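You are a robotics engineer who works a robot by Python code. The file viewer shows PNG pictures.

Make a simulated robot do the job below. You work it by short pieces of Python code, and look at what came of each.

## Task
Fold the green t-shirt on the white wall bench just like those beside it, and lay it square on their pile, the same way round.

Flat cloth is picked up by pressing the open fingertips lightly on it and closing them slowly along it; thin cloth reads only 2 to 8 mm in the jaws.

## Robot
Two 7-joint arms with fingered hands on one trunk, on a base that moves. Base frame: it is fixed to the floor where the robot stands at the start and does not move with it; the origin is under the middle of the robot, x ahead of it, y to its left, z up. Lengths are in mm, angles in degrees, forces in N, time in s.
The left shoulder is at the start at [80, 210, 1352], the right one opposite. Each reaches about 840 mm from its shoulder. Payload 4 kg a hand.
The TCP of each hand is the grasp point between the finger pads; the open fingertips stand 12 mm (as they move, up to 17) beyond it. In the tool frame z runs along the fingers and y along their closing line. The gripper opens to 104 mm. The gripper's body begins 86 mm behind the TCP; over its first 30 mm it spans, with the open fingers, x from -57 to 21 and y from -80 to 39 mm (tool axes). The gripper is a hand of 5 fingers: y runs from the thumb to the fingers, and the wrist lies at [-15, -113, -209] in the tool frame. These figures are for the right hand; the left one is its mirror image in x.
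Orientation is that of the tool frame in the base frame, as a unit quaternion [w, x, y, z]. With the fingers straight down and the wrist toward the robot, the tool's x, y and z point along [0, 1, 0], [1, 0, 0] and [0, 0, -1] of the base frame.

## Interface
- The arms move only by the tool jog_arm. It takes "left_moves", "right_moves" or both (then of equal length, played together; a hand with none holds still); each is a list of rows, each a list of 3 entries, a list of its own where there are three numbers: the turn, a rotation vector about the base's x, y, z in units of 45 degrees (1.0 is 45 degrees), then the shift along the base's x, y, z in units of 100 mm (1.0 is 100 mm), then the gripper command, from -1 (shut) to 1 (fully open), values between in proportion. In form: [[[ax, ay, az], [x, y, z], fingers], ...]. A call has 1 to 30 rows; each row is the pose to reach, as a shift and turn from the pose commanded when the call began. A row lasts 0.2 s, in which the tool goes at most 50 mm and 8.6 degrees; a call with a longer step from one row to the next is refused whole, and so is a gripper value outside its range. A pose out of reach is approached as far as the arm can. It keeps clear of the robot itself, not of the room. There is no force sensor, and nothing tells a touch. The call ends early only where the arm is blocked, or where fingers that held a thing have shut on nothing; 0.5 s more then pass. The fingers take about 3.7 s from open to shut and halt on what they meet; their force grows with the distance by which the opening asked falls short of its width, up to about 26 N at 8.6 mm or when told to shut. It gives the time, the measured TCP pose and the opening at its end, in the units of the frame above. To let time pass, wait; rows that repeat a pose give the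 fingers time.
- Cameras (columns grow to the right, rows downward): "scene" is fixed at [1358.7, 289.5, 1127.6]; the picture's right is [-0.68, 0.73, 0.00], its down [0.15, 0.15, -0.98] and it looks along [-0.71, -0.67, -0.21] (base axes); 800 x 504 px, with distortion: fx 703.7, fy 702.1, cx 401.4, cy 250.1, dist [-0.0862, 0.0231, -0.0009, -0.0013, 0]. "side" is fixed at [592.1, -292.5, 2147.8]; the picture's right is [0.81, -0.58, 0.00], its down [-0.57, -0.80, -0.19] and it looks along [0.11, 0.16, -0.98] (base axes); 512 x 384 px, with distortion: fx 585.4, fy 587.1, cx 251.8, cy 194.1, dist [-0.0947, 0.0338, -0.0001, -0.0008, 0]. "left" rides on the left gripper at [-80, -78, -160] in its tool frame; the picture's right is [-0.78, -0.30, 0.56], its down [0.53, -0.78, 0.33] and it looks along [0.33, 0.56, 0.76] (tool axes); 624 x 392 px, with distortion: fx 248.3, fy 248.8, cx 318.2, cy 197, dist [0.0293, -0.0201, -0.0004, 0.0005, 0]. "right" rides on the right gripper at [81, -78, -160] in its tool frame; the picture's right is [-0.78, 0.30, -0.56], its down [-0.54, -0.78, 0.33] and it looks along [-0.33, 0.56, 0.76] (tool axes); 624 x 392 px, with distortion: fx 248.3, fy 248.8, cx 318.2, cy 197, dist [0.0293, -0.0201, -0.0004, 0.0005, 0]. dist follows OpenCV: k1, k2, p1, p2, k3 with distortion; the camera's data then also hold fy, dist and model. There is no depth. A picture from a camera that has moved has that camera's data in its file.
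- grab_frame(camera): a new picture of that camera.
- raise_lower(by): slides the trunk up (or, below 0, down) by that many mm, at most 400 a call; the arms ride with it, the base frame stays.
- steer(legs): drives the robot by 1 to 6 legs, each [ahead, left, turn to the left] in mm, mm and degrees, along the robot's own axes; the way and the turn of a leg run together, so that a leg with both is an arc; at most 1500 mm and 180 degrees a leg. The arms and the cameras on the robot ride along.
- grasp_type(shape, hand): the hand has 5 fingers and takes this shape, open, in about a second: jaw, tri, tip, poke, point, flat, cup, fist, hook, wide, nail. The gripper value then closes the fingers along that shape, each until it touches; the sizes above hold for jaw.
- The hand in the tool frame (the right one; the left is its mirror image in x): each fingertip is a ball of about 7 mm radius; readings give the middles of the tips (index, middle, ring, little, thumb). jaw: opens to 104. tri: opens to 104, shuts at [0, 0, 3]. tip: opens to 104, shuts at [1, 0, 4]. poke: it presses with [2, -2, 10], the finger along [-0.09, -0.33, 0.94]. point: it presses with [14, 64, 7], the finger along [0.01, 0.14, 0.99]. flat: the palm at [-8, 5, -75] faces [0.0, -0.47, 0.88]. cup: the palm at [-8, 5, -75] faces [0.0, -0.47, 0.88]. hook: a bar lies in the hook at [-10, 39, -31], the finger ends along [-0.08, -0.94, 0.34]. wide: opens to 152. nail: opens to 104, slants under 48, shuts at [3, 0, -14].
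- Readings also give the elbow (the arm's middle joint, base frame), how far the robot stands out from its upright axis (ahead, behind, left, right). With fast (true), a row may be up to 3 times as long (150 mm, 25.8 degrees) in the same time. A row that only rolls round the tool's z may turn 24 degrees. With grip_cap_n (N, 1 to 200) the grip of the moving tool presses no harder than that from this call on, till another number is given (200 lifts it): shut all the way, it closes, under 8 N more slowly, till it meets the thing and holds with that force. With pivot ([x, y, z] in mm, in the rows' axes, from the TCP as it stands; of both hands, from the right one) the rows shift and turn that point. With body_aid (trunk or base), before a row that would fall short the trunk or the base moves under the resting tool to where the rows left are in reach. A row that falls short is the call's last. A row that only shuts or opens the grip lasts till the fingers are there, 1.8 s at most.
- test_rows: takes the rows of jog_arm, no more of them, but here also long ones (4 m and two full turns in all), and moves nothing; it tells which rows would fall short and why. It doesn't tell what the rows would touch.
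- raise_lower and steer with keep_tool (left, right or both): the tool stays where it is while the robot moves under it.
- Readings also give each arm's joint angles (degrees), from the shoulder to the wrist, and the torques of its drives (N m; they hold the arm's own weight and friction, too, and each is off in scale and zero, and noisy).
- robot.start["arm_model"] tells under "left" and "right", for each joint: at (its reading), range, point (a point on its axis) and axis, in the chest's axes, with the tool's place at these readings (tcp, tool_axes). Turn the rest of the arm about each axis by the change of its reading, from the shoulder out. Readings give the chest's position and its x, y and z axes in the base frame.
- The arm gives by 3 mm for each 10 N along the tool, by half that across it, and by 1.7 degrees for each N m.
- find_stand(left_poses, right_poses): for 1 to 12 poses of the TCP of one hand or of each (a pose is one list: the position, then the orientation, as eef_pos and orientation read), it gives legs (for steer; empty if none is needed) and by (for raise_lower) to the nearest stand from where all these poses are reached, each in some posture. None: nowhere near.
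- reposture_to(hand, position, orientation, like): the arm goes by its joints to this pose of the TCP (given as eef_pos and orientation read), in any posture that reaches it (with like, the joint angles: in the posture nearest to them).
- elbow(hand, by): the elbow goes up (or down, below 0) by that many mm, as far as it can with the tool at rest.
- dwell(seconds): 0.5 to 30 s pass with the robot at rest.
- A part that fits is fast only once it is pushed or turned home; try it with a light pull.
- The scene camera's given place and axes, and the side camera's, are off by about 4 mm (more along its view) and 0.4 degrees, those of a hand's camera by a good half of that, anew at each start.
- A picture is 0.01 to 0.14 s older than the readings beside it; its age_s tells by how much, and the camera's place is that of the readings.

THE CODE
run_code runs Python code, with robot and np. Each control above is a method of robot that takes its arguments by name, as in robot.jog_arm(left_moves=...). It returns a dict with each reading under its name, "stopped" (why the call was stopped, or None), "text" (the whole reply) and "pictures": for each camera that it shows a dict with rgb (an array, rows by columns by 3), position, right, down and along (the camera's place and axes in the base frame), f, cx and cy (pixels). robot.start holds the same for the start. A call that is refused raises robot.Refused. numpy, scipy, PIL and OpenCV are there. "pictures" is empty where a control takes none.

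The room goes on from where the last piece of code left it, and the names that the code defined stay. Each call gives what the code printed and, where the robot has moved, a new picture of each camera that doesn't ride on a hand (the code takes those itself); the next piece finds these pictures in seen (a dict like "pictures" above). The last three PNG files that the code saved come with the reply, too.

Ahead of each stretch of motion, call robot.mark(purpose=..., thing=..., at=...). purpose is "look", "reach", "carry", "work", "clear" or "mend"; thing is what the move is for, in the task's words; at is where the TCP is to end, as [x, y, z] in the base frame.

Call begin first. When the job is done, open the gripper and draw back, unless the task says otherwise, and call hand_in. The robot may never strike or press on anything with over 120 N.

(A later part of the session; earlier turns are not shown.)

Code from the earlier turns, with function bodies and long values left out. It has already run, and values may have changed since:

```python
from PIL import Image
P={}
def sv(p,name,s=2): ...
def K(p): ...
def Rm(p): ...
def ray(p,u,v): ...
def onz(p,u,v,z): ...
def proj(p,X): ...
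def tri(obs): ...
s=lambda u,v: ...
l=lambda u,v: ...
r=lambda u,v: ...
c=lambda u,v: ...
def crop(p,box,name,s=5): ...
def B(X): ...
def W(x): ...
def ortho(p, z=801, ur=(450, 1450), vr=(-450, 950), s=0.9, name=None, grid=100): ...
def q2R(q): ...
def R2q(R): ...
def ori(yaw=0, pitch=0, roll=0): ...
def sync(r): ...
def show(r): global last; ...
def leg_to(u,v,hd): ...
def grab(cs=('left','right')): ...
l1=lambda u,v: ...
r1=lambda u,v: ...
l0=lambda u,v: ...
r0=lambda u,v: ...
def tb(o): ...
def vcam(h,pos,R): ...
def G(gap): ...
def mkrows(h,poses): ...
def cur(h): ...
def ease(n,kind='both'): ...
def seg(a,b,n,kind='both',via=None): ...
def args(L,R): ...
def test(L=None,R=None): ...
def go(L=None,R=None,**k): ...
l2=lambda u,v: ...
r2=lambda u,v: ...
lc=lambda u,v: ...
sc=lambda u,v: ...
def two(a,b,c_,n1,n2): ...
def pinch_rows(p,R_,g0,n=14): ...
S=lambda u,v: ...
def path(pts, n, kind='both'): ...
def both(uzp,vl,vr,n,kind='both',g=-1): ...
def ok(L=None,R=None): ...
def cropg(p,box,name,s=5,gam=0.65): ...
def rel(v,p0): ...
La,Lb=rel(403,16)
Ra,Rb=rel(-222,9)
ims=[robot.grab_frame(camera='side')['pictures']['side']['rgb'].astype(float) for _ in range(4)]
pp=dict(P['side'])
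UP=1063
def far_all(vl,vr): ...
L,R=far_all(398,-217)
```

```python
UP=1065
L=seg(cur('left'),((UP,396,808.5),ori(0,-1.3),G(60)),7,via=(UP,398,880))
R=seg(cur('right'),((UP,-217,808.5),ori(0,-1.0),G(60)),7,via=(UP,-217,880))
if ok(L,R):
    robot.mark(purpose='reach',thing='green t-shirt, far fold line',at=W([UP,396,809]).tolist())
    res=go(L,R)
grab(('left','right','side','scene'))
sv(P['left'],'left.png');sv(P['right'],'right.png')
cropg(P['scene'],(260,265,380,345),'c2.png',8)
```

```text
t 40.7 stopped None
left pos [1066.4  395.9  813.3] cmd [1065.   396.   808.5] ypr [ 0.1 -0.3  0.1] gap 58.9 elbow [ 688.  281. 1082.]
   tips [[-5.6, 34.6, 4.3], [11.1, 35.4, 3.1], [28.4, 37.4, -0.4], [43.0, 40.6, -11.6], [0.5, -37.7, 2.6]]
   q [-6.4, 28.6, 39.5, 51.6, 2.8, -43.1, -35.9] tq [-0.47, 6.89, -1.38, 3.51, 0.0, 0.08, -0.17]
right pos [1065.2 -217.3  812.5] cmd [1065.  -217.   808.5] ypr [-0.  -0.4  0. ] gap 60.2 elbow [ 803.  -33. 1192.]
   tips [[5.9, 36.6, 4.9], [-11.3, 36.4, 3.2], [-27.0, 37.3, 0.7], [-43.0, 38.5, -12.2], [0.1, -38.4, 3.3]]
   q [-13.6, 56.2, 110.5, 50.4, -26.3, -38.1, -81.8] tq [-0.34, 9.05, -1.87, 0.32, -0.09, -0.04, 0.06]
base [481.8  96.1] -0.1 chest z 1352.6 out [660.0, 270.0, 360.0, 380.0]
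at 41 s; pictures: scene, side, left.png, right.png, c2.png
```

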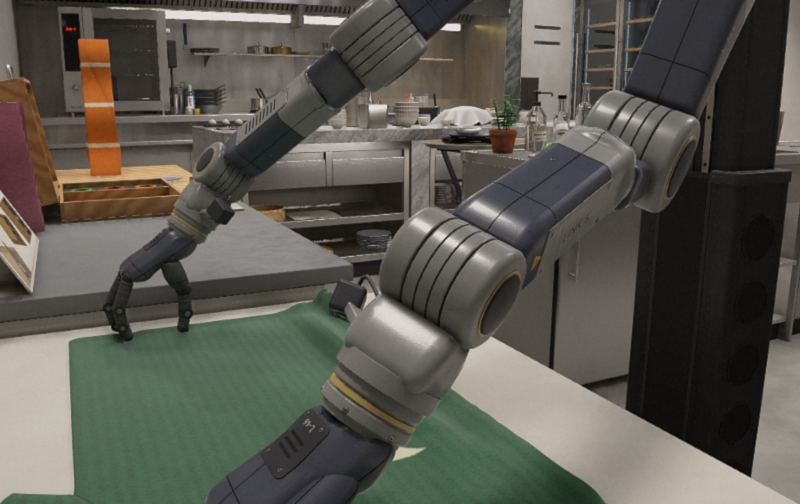

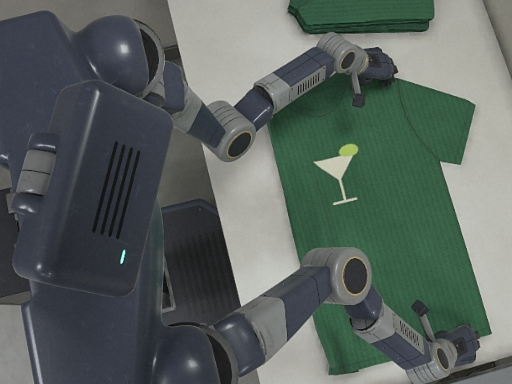

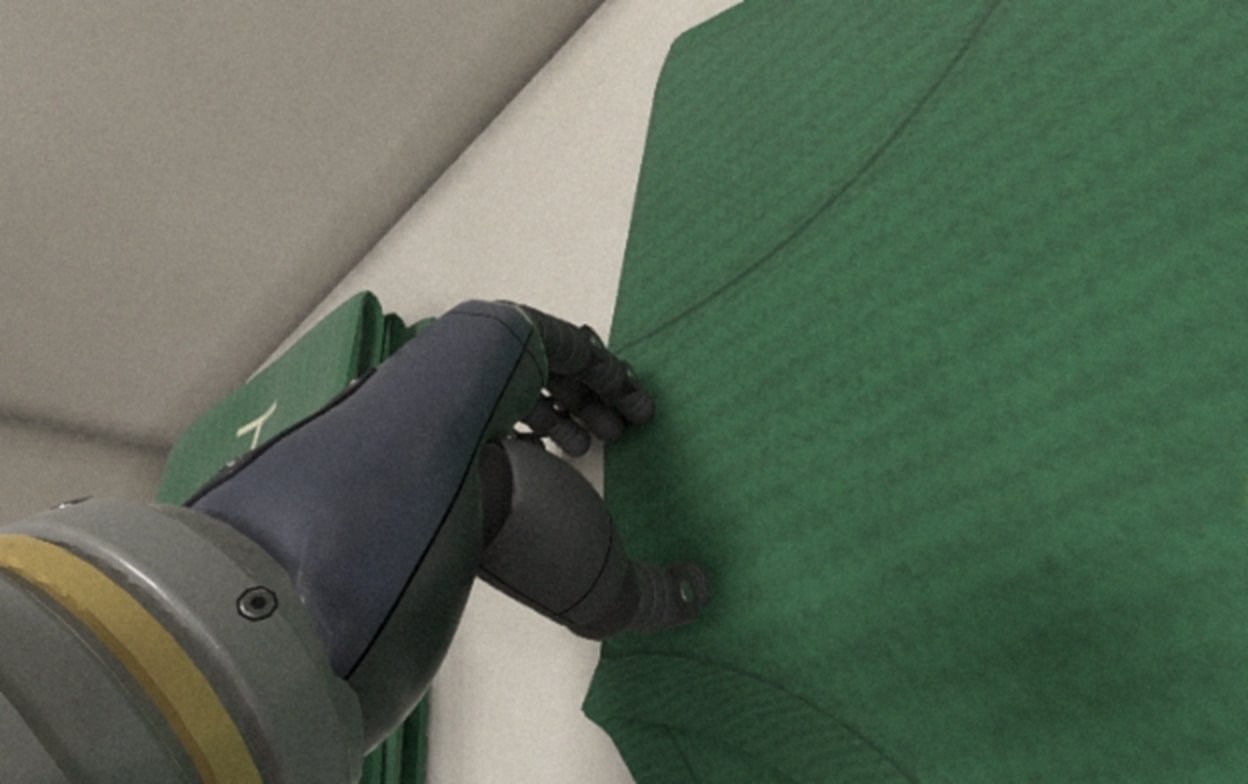

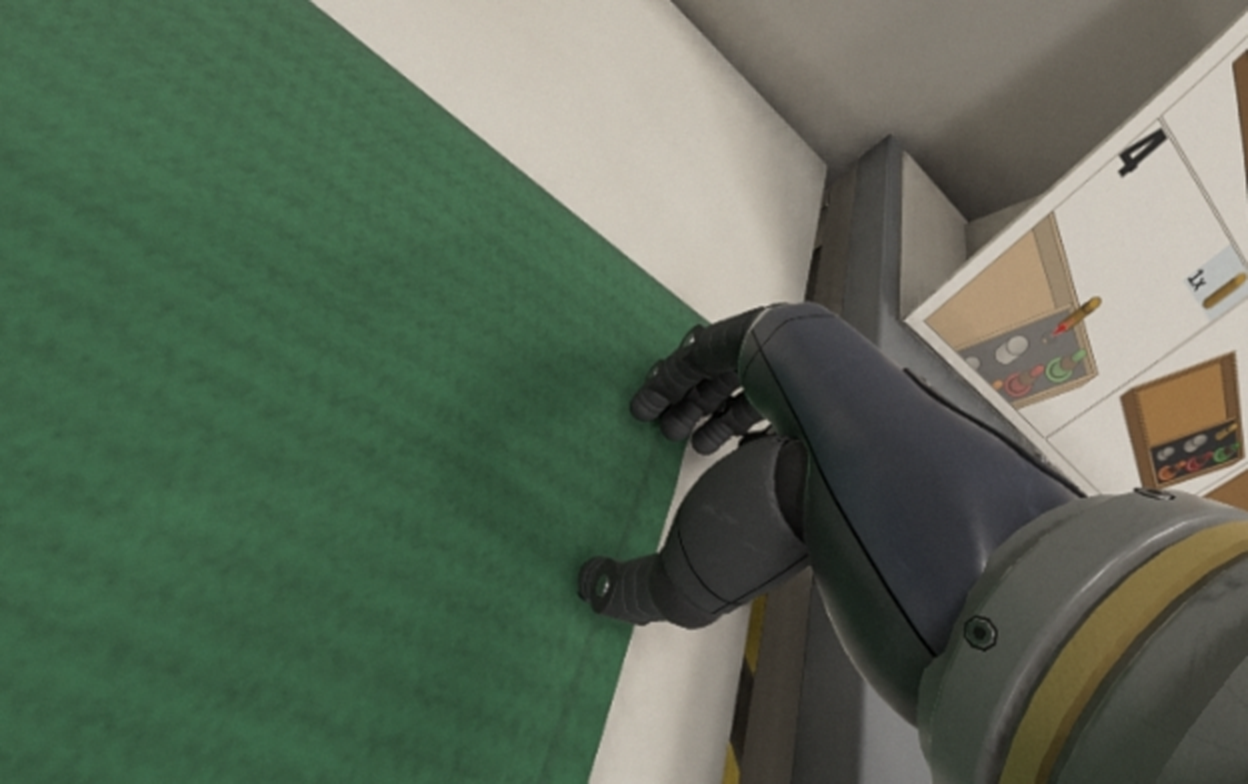

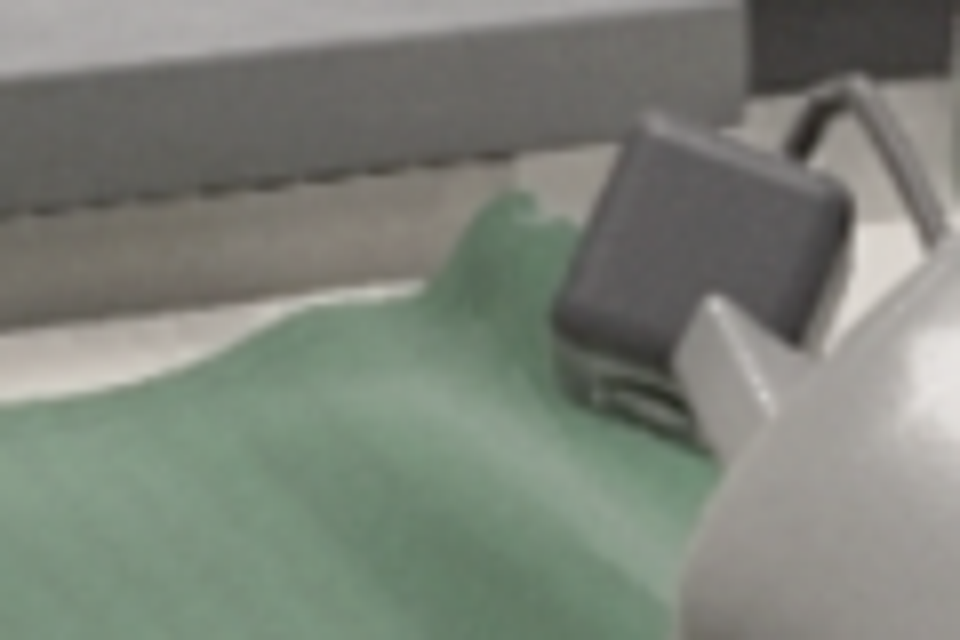

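```python
L=pinch_rows((UP,396,808.5),ori(0,-1.3),60,13)
R=pinch_rows((UP,-217,808.5),ori(0,-1.0),60,13)
robot.mark(purpose='work',thing='green t-shirt, pinch the far fold line',at=W([UP,396,809]).tolist())
res=go(L,R,grip_cap_n=20)
grab(('left','right','side','scene'))
sv(P['left'],'left.png');sv(P['right'],'right.png')
ortho(P['side'],z=805,name='o1.png',ur=(650,1400),vr=(-320,560),s=1.4,grid=50)
```

```text
t 47.2 stopped None
left pos [1066.8  395.6  812.4] cmd [1065.   396.   808.5] ypr [ 0.1 -0.6  0.1] gap 11.8 elbow [ 689.  281. 1082.]
   tips [[-6.3, 11.6, 3.4], [10.9, 12.9, 3.0], [27.6, 8.9, 0.0], [42.3, 11.0, -13.0], [-0.9, -4.7, -0.4]]
   q [-6.3, 28.7, 39.5, 51.5, 2.6, -43.2, -35.9] tq [0.42, 7.33, -1.28, 3.53, -0.21, 0.09, -0.15]
right pos [1065.7 -217.1  812.5] cmd [1065.  -217.   808.5] ypr [-0.  -0.5  0.1] gap 10.6 elbow [ 803.  -33. 1192.]
   tips [[6.1, 13.4, 4.3], [-10.8, 12.7, 2.9], [-25.8, 9.1, -0.7], [-43.2, 11.2, -11.8], [1.2, -4.3, -0.1]]
   q [-13.6, 56.3, 110.5, 50.5, -26.3, -38.3, -81.7] tq [-0.22, 8.44, -1.76, 0.71, -0.28, 0.06, -0.06]
base [481.8  96.1] -0.1 chest z 1352.4 out [640.0, 270.0, 360.0, 380.0]
at 47 s; pictures: scene, side, left.png, right.png, o1.png
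```

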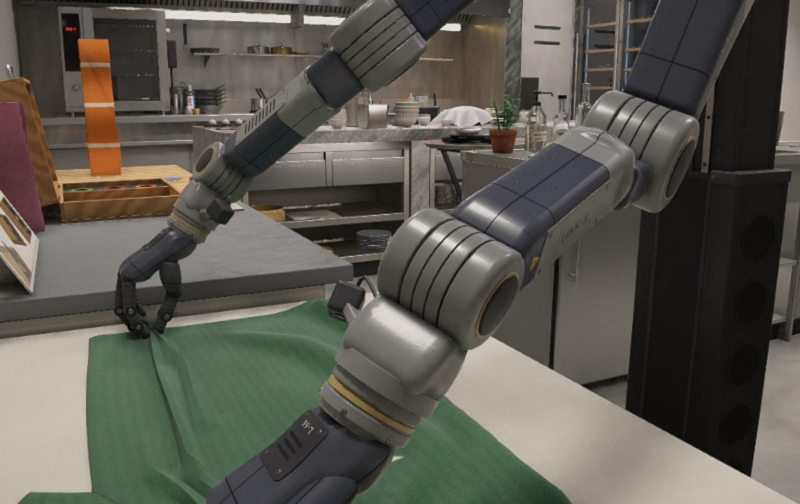

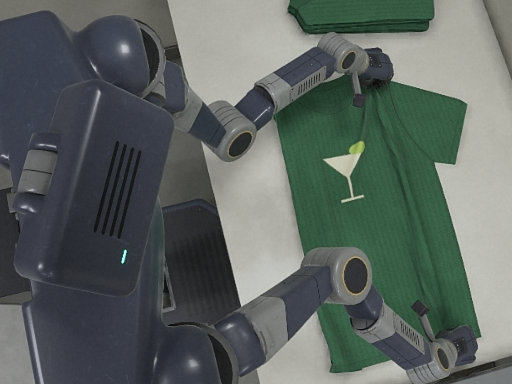

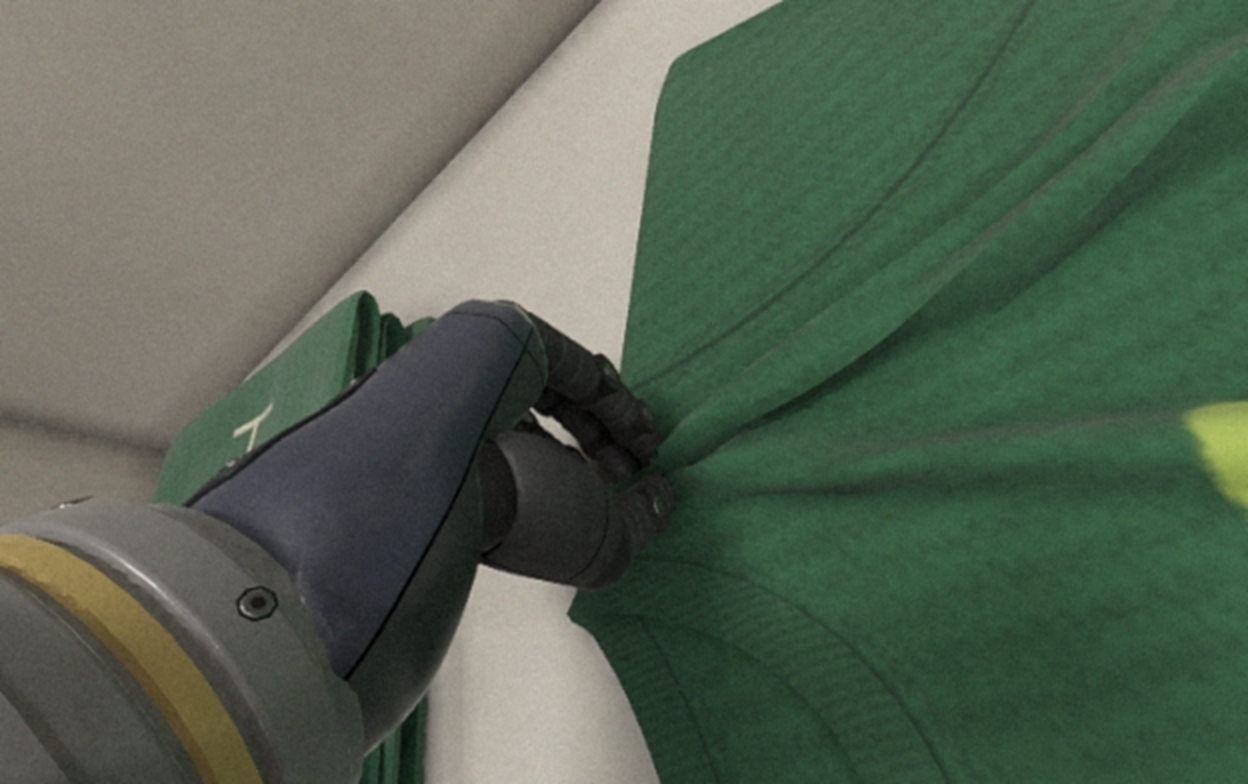

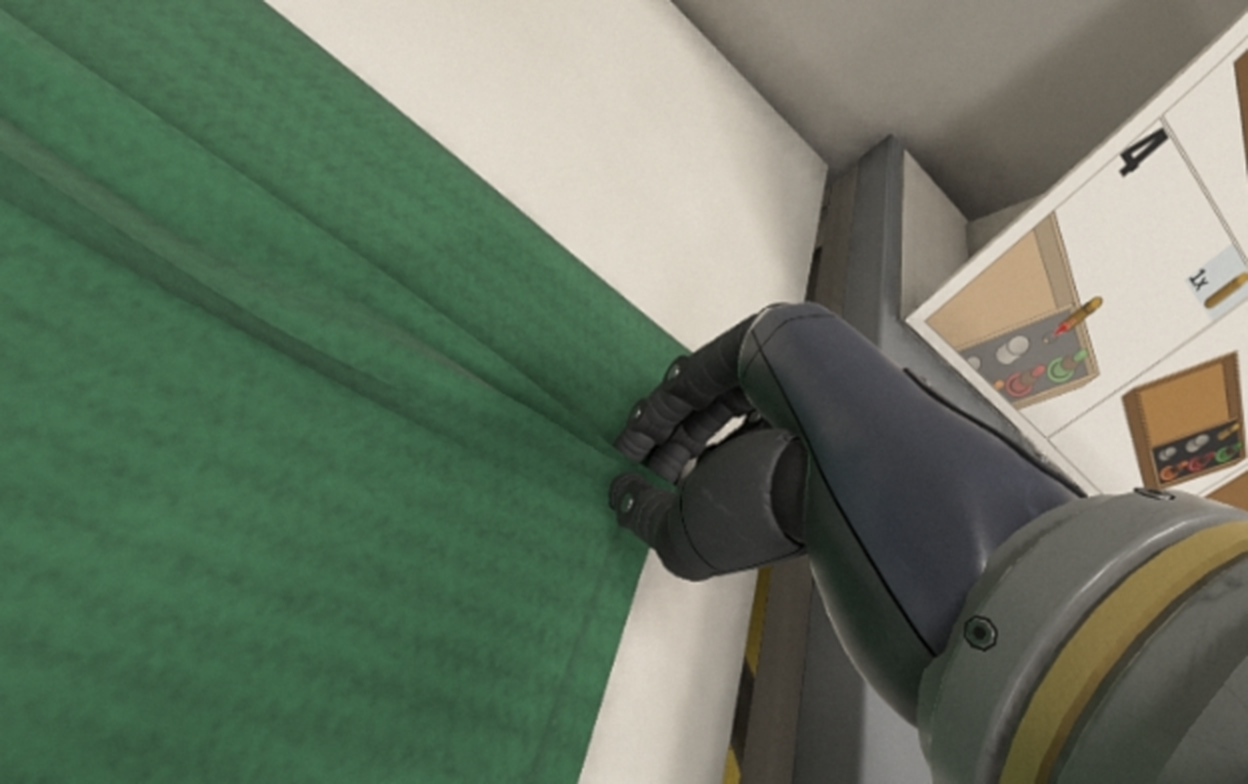

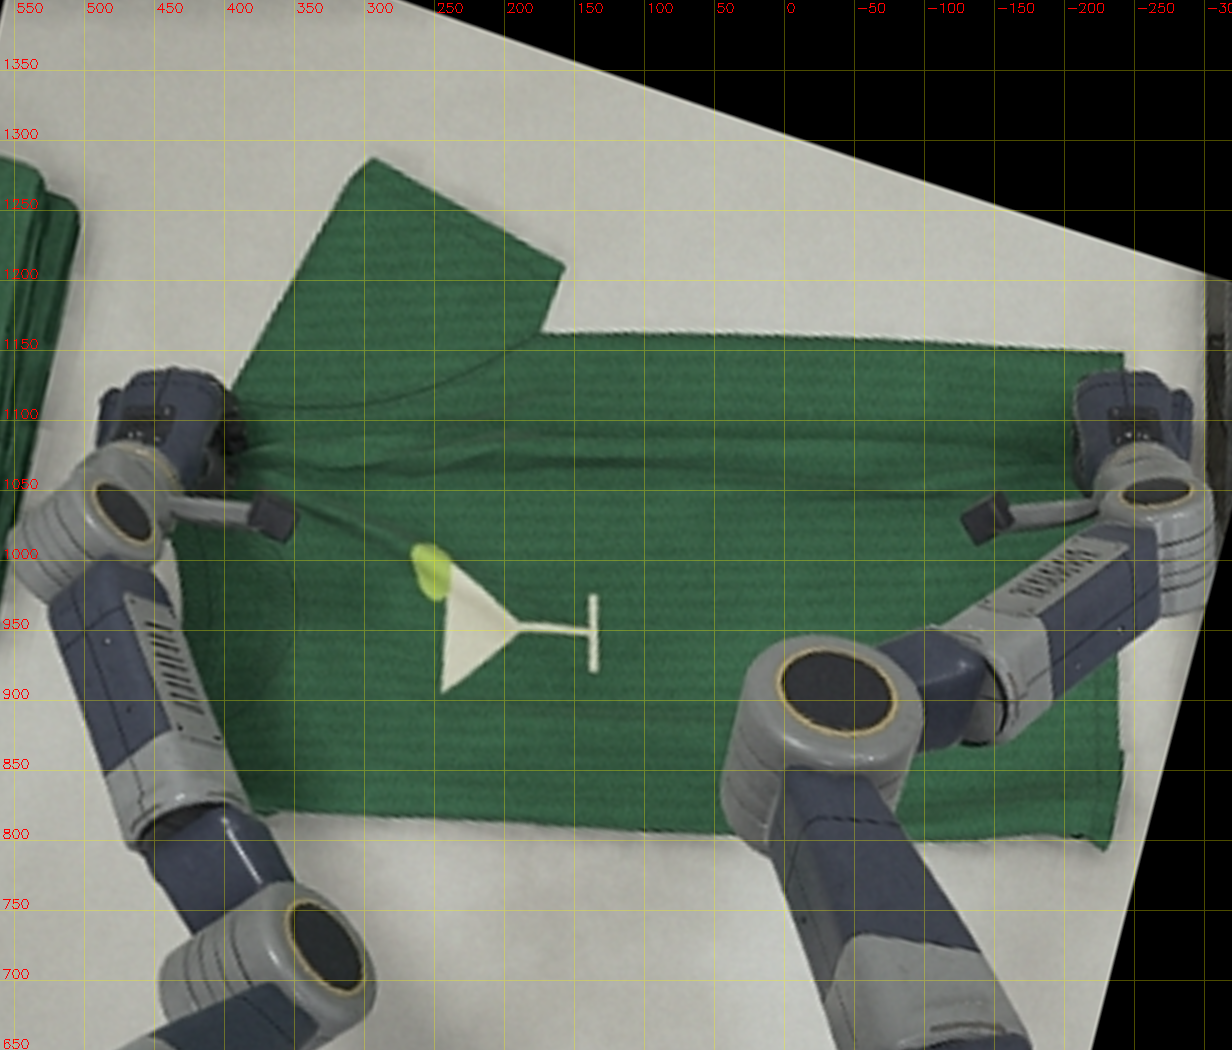

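```python
L=path([[UP,396,808.5,0,-1.3,-1],[1045,398,850,0,-3,-1],[960,400,945,0,-9,-1],[852,401,1042,0,-15,-1]],17)
R=path([[UP,-217,808.5,0,-1.0,-1],[1045,-219,850,0,-3,-1],[955,-221,945,0,-9,-1],[842,-222,1042,0,-15,-1]],17)
if ok(L,R):
    robot.mark(purpose='work',thing='green t-shirt, fold the far side under',at=W([852,401,1042]).tolist())
    res=go(L,R)
grab(('left','right','side','scene'))
sv(P['left'],'left.png');sv(P['right'],'right.png')
cropg(P['scene'],(150,130,650,504),'c2.png',3)
```

```text
t 51.0 stopped None
left pos [ 851.7  400.4 1042.1] cmd [ 852.  401. 1042.] ypr [ -0.2 -14.9  -0.2] gap 2.9 elbow [ 629.  284. 1061.]
   tips [[-8.2, 10.9, 4.0], [10.2, 11.8, 3.9], [26.2, 3.8, 0.2], [43.2, 5.8, -12.5], [-1.8, -5.2, 2.3]]
   q [-9.8, 16.6, 39.0, 119.4, 0.7, -113.1, -29.6] tq [0.36, 6.32, -1.46, 4.22, 0.0, 0.56, -0.12]
right pos [ 841.4 -221.5 1042.8] cmd [ 842. -222. 1042.] ypr [ -0.1 -14.8   0.1] gap 7.0 elbow [ 798.   63. 1292.]
   tips [[5.9, 12.5, 4.8], [-11.4, 12.8, 3.6], [-26.8, 6.1, 1.1], [-41.7, 8.2, -11.6], [2.3, -4.3, 1.2]]
   q [-32.6, 77.5, 102.6, 119.9, -50.4, -85.6, -91.0] tq [0.44, 8.74, -4.47, 1.51, 0.44, 0.22, 0.05]
base [481.8  96.1] -0.1 chest z 1352.3 out [440.0, 270.0, 370.0, 380.0]
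at 51 s; pictures: scene, side, left.png, right.png, c2.png
```

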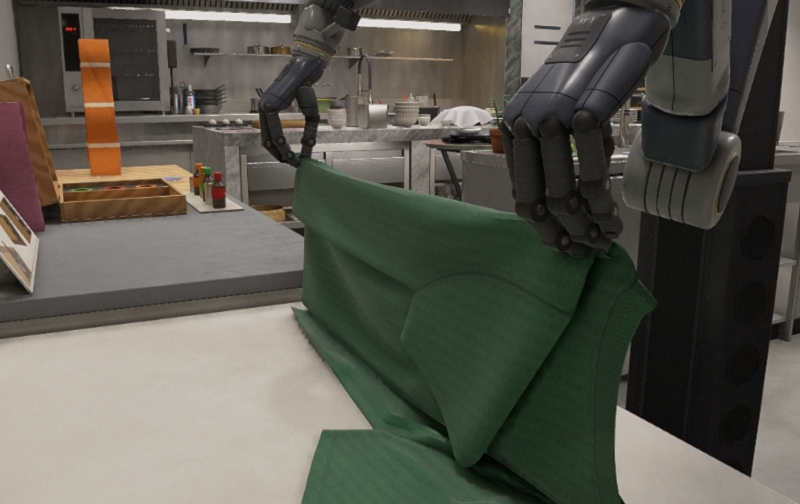

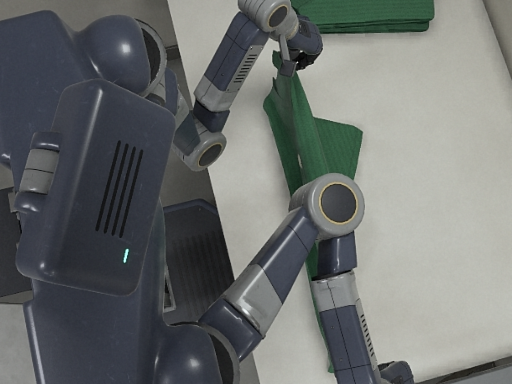

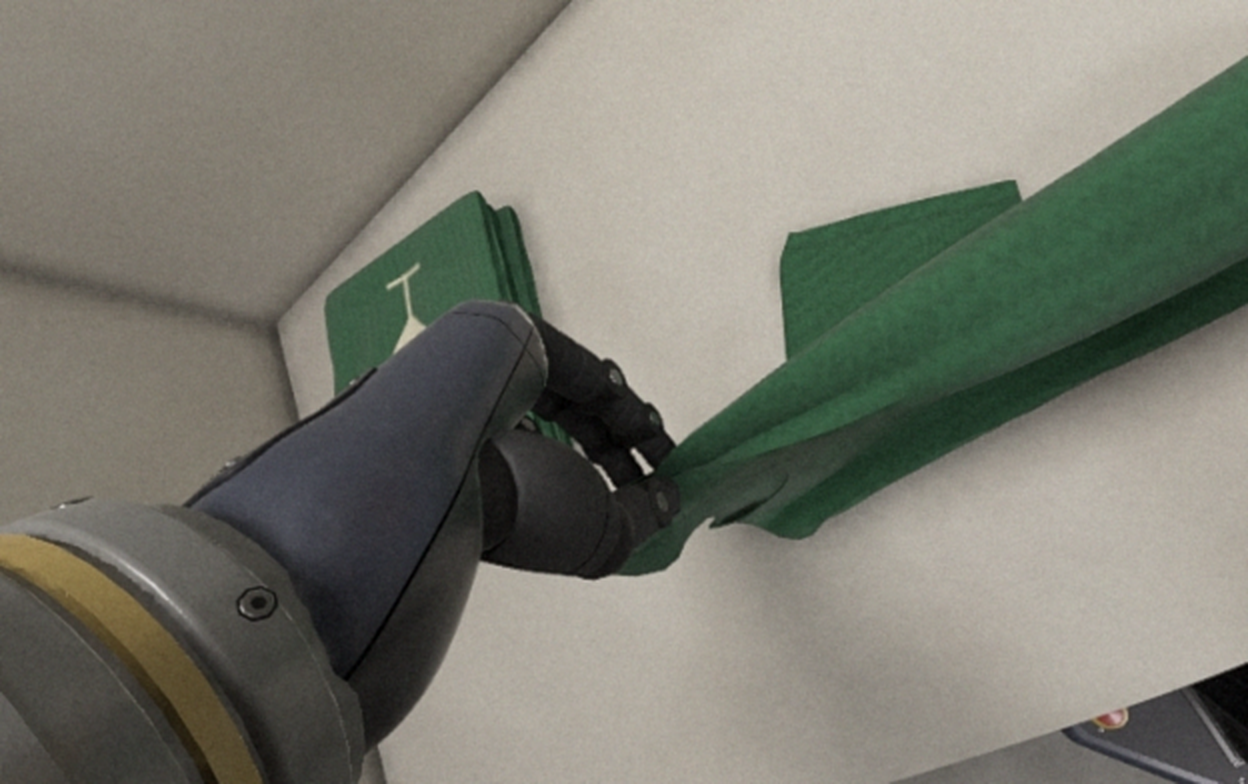

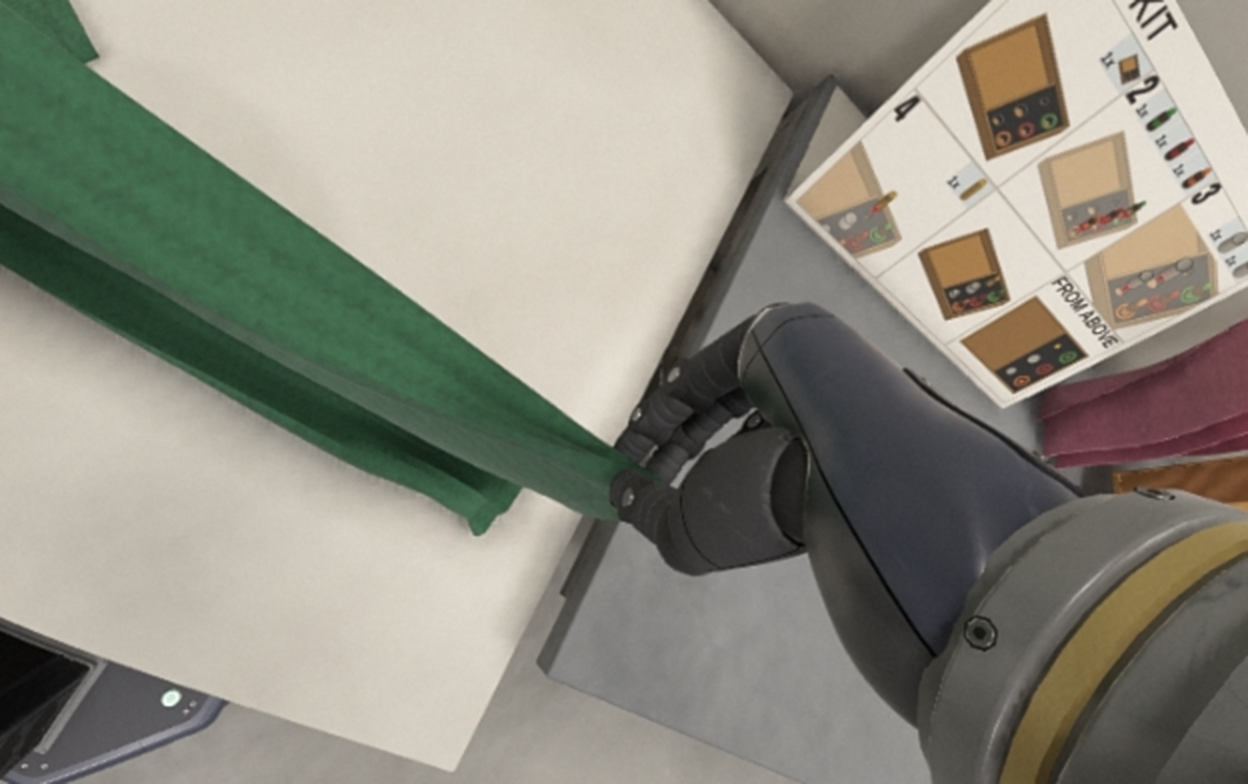

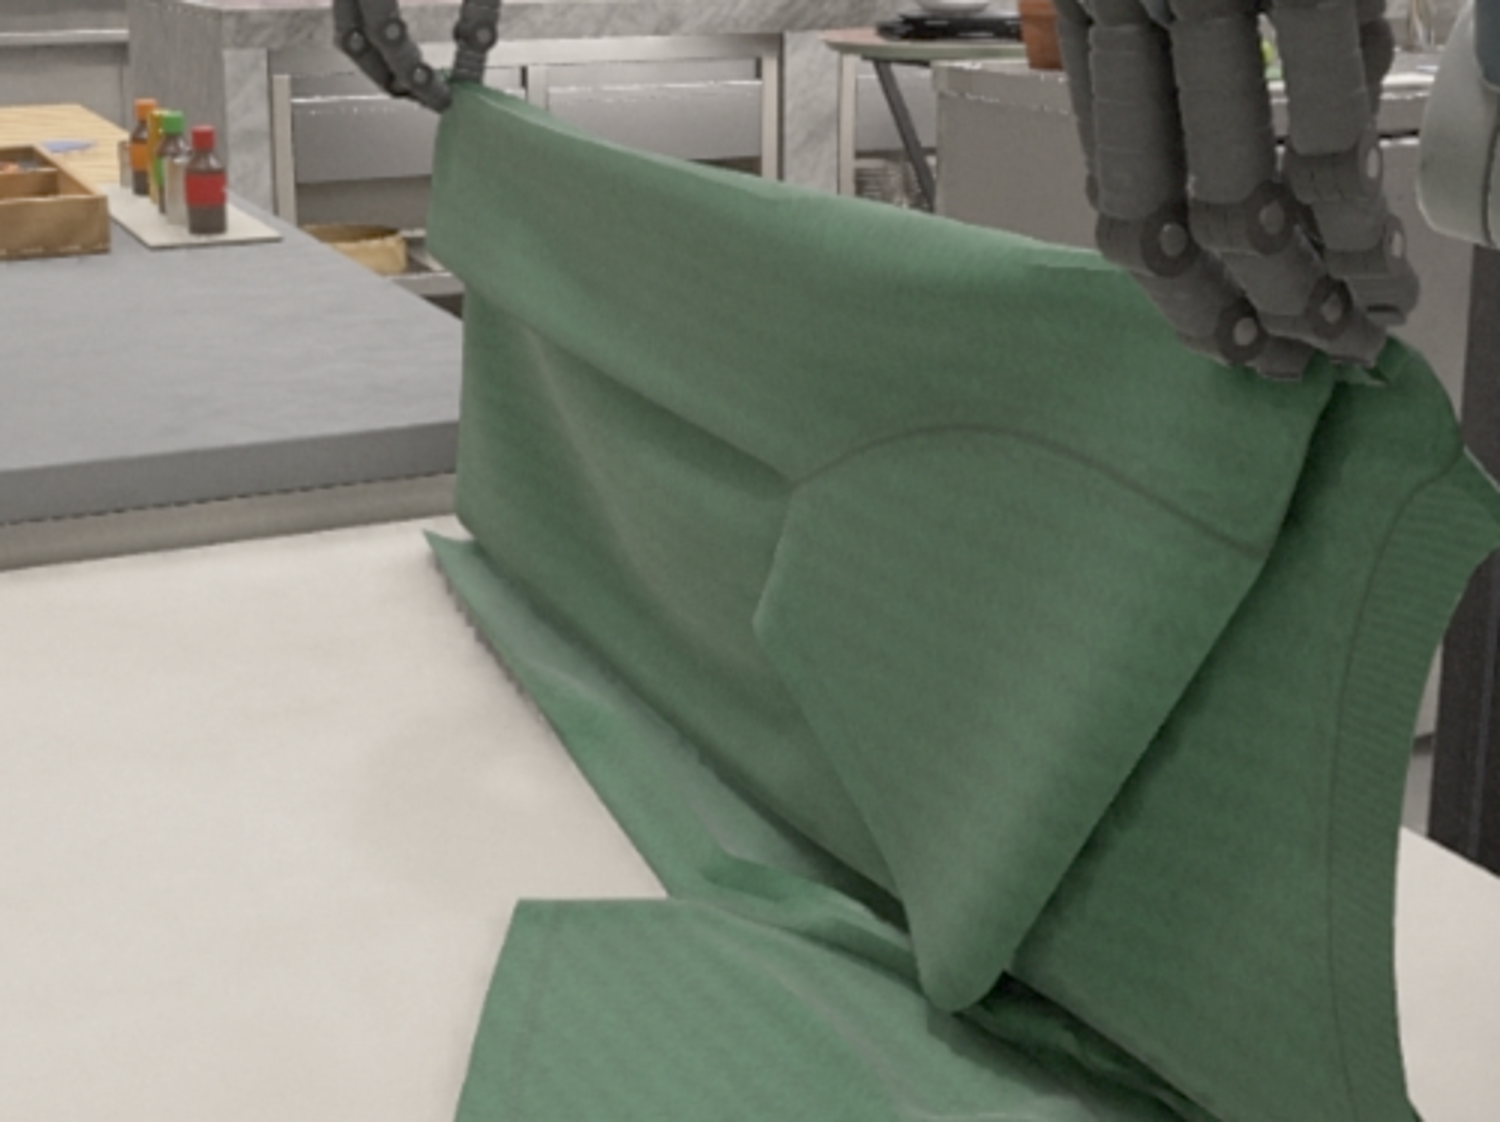

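```python
cropg(P['right'],(170,200,310,290),'c1.png',8)
a=ortho(P['scene'],z=804,ur=(700,1150),vr=(-320,520),s=1.2,grid=50)
b=ortho(P['left'],z=804,ur=(700,1150),vr=(-320,520),s=1.2,grid=50)
c_=ortho(P['right'],z=804,ur=(700,1150),vr=(-320,520),s=1.2,grid=50)
Image.fromarray(np.vstack([a,b,c_])).save('o1.png')
cropg(P['left'],(290,220,440,300),'c2.png',8)
```

```text
at 51 s; pictures: c1.png, o1.png, c2.png
```

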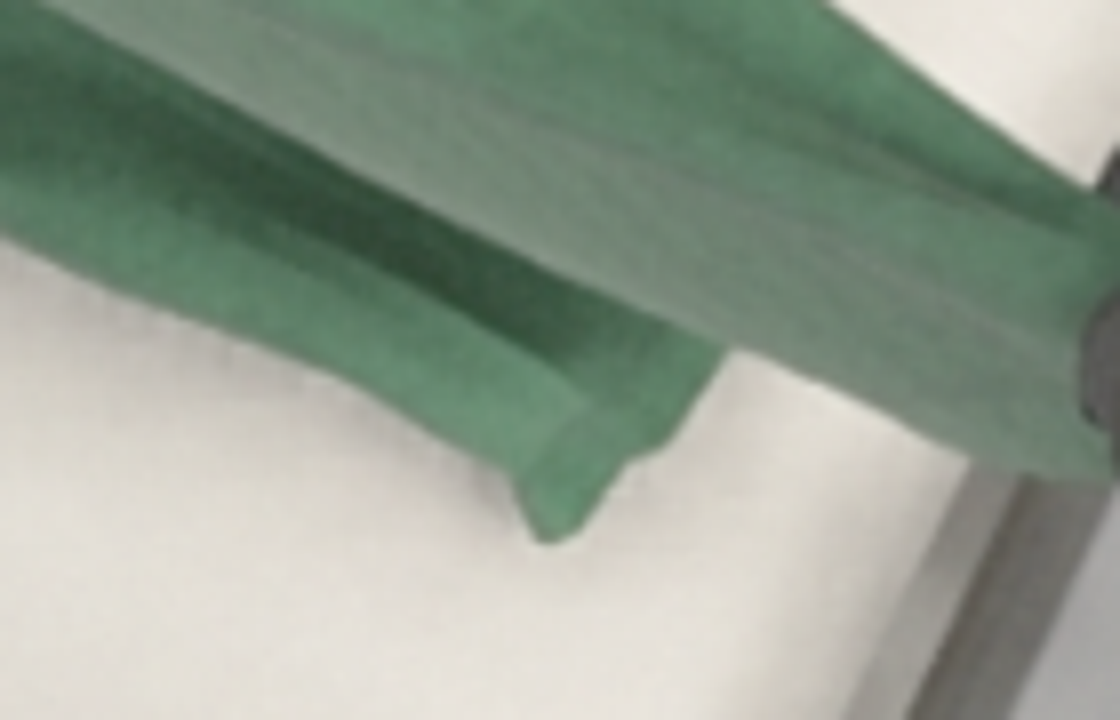

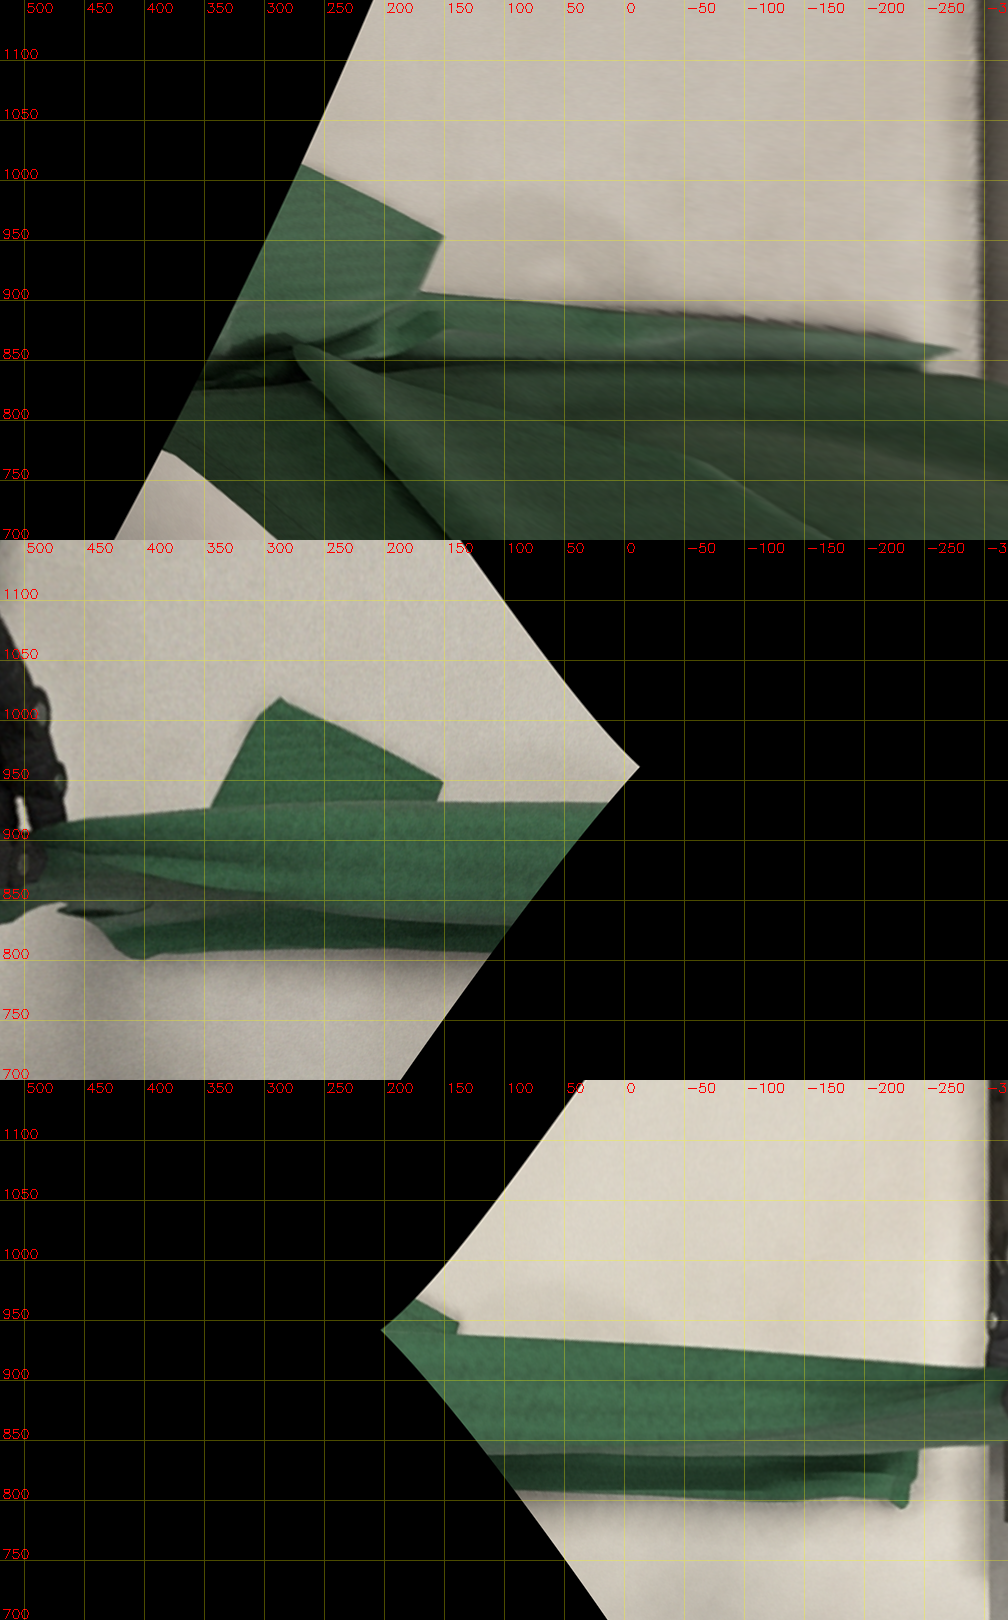

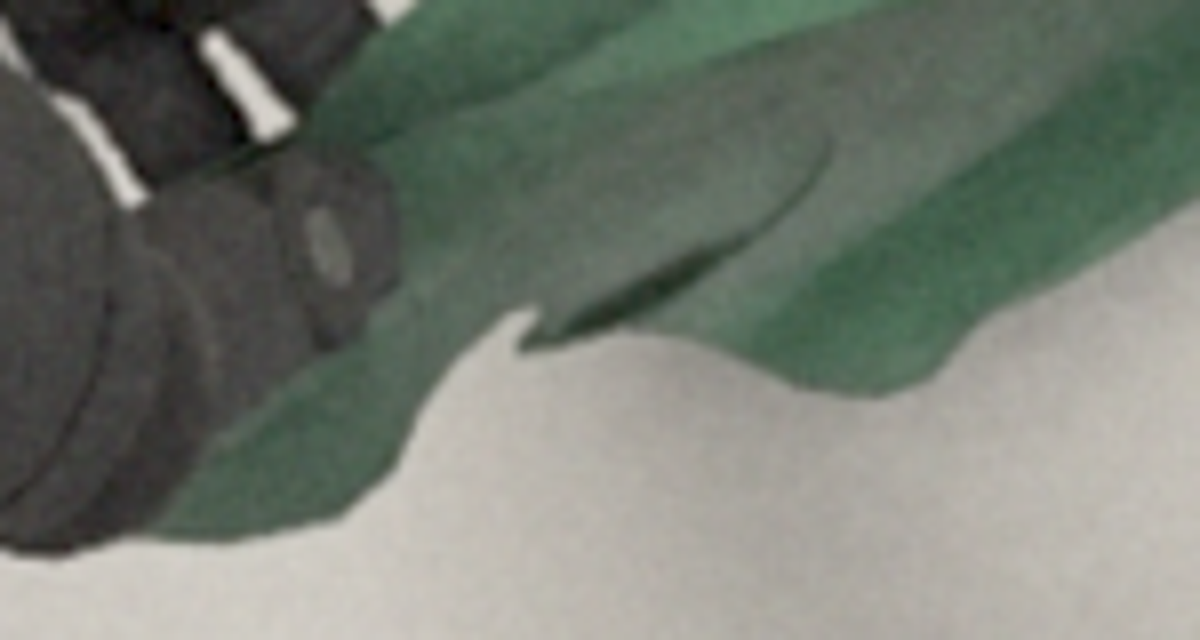

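```python
pts=[(852,1042,-15),(872,1026,-16),(902,1005,-18),(938,966,-20),(972,922,-20),(1004,889,-20),(1050,852,-18),(1094,821,-15)]
Lf=path([[u,401.5,z,0,p,-1] for u,z,p in pts],26)
Rf=path([[u-10*max(0,(z-821)/221),-222.5,z,0,p,-1] for u,z,p in pts],26)
k=15
print(Lf[k-1][0])
if ok(Lf,Rf):
    robot.mark(purpose='work',thing='green t-shirt, fold the far side under',at=W([1094,401,821]).tolist())
    res=go(Lf[:k],Rf[:k])
grab(('left','right','side','scene'))
sv(P['left'],'left.png');sv(P['right'],'right.png')
cropg(P['scene'],(50,150,600,504),'c2.png',3)
```

```text
[991.39405007 401.5        901.10132076]
t 56.1 stopped None
left pos [991.3 401.2 900.5] cmd [991.4 401.5 901.1] ypr [ -0.1 -19.9   0. ] gap 2.9 elbow [ 691.  278. 1084.]
   tips [[-8.2, 10.9, 4.0], [10.3, 9.5, 3.5], [26.8, 3.2, 0.5], [43.2, 5.8, -12.5], [-1.8, -5.2, 2.3]]
   q [-7.8, 29.4, 35.9, 72.4, -9.1, -81.2, -26.8] tq [0.06, 9.58, -1.72, 6.39, 0.05, 0.64, -0.11]
right pos [ 986.8 -222.3  901.7] cmd [ 987.7 -222.5  901.1] ypr [ -0.  -20.1   0. ] gap 7.0 elbow [ 812.   10. 1239.]
   tips [[5.5, 13.2, 4.2], [-11.8, 11.5, 4.1], [-26.8, 6.1, 1.1], [-41.7, 8.2, -11.6], [2.3, -4.3, 1.2]]
   q [-21.9, 66.7, 105.6, 72.4, -54.6, -60.7, -64.1] tq [-0.24, 11.54, -4.65, 2.63, 0.29, 0.54, -0.06]
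base [481.8  96.1] -0.1 chest z 1352.9 out [580.0, 270.0, 360.0, 380.0]
at 56 s; pictures: scene, side, left.png, right.png, c2.png
```

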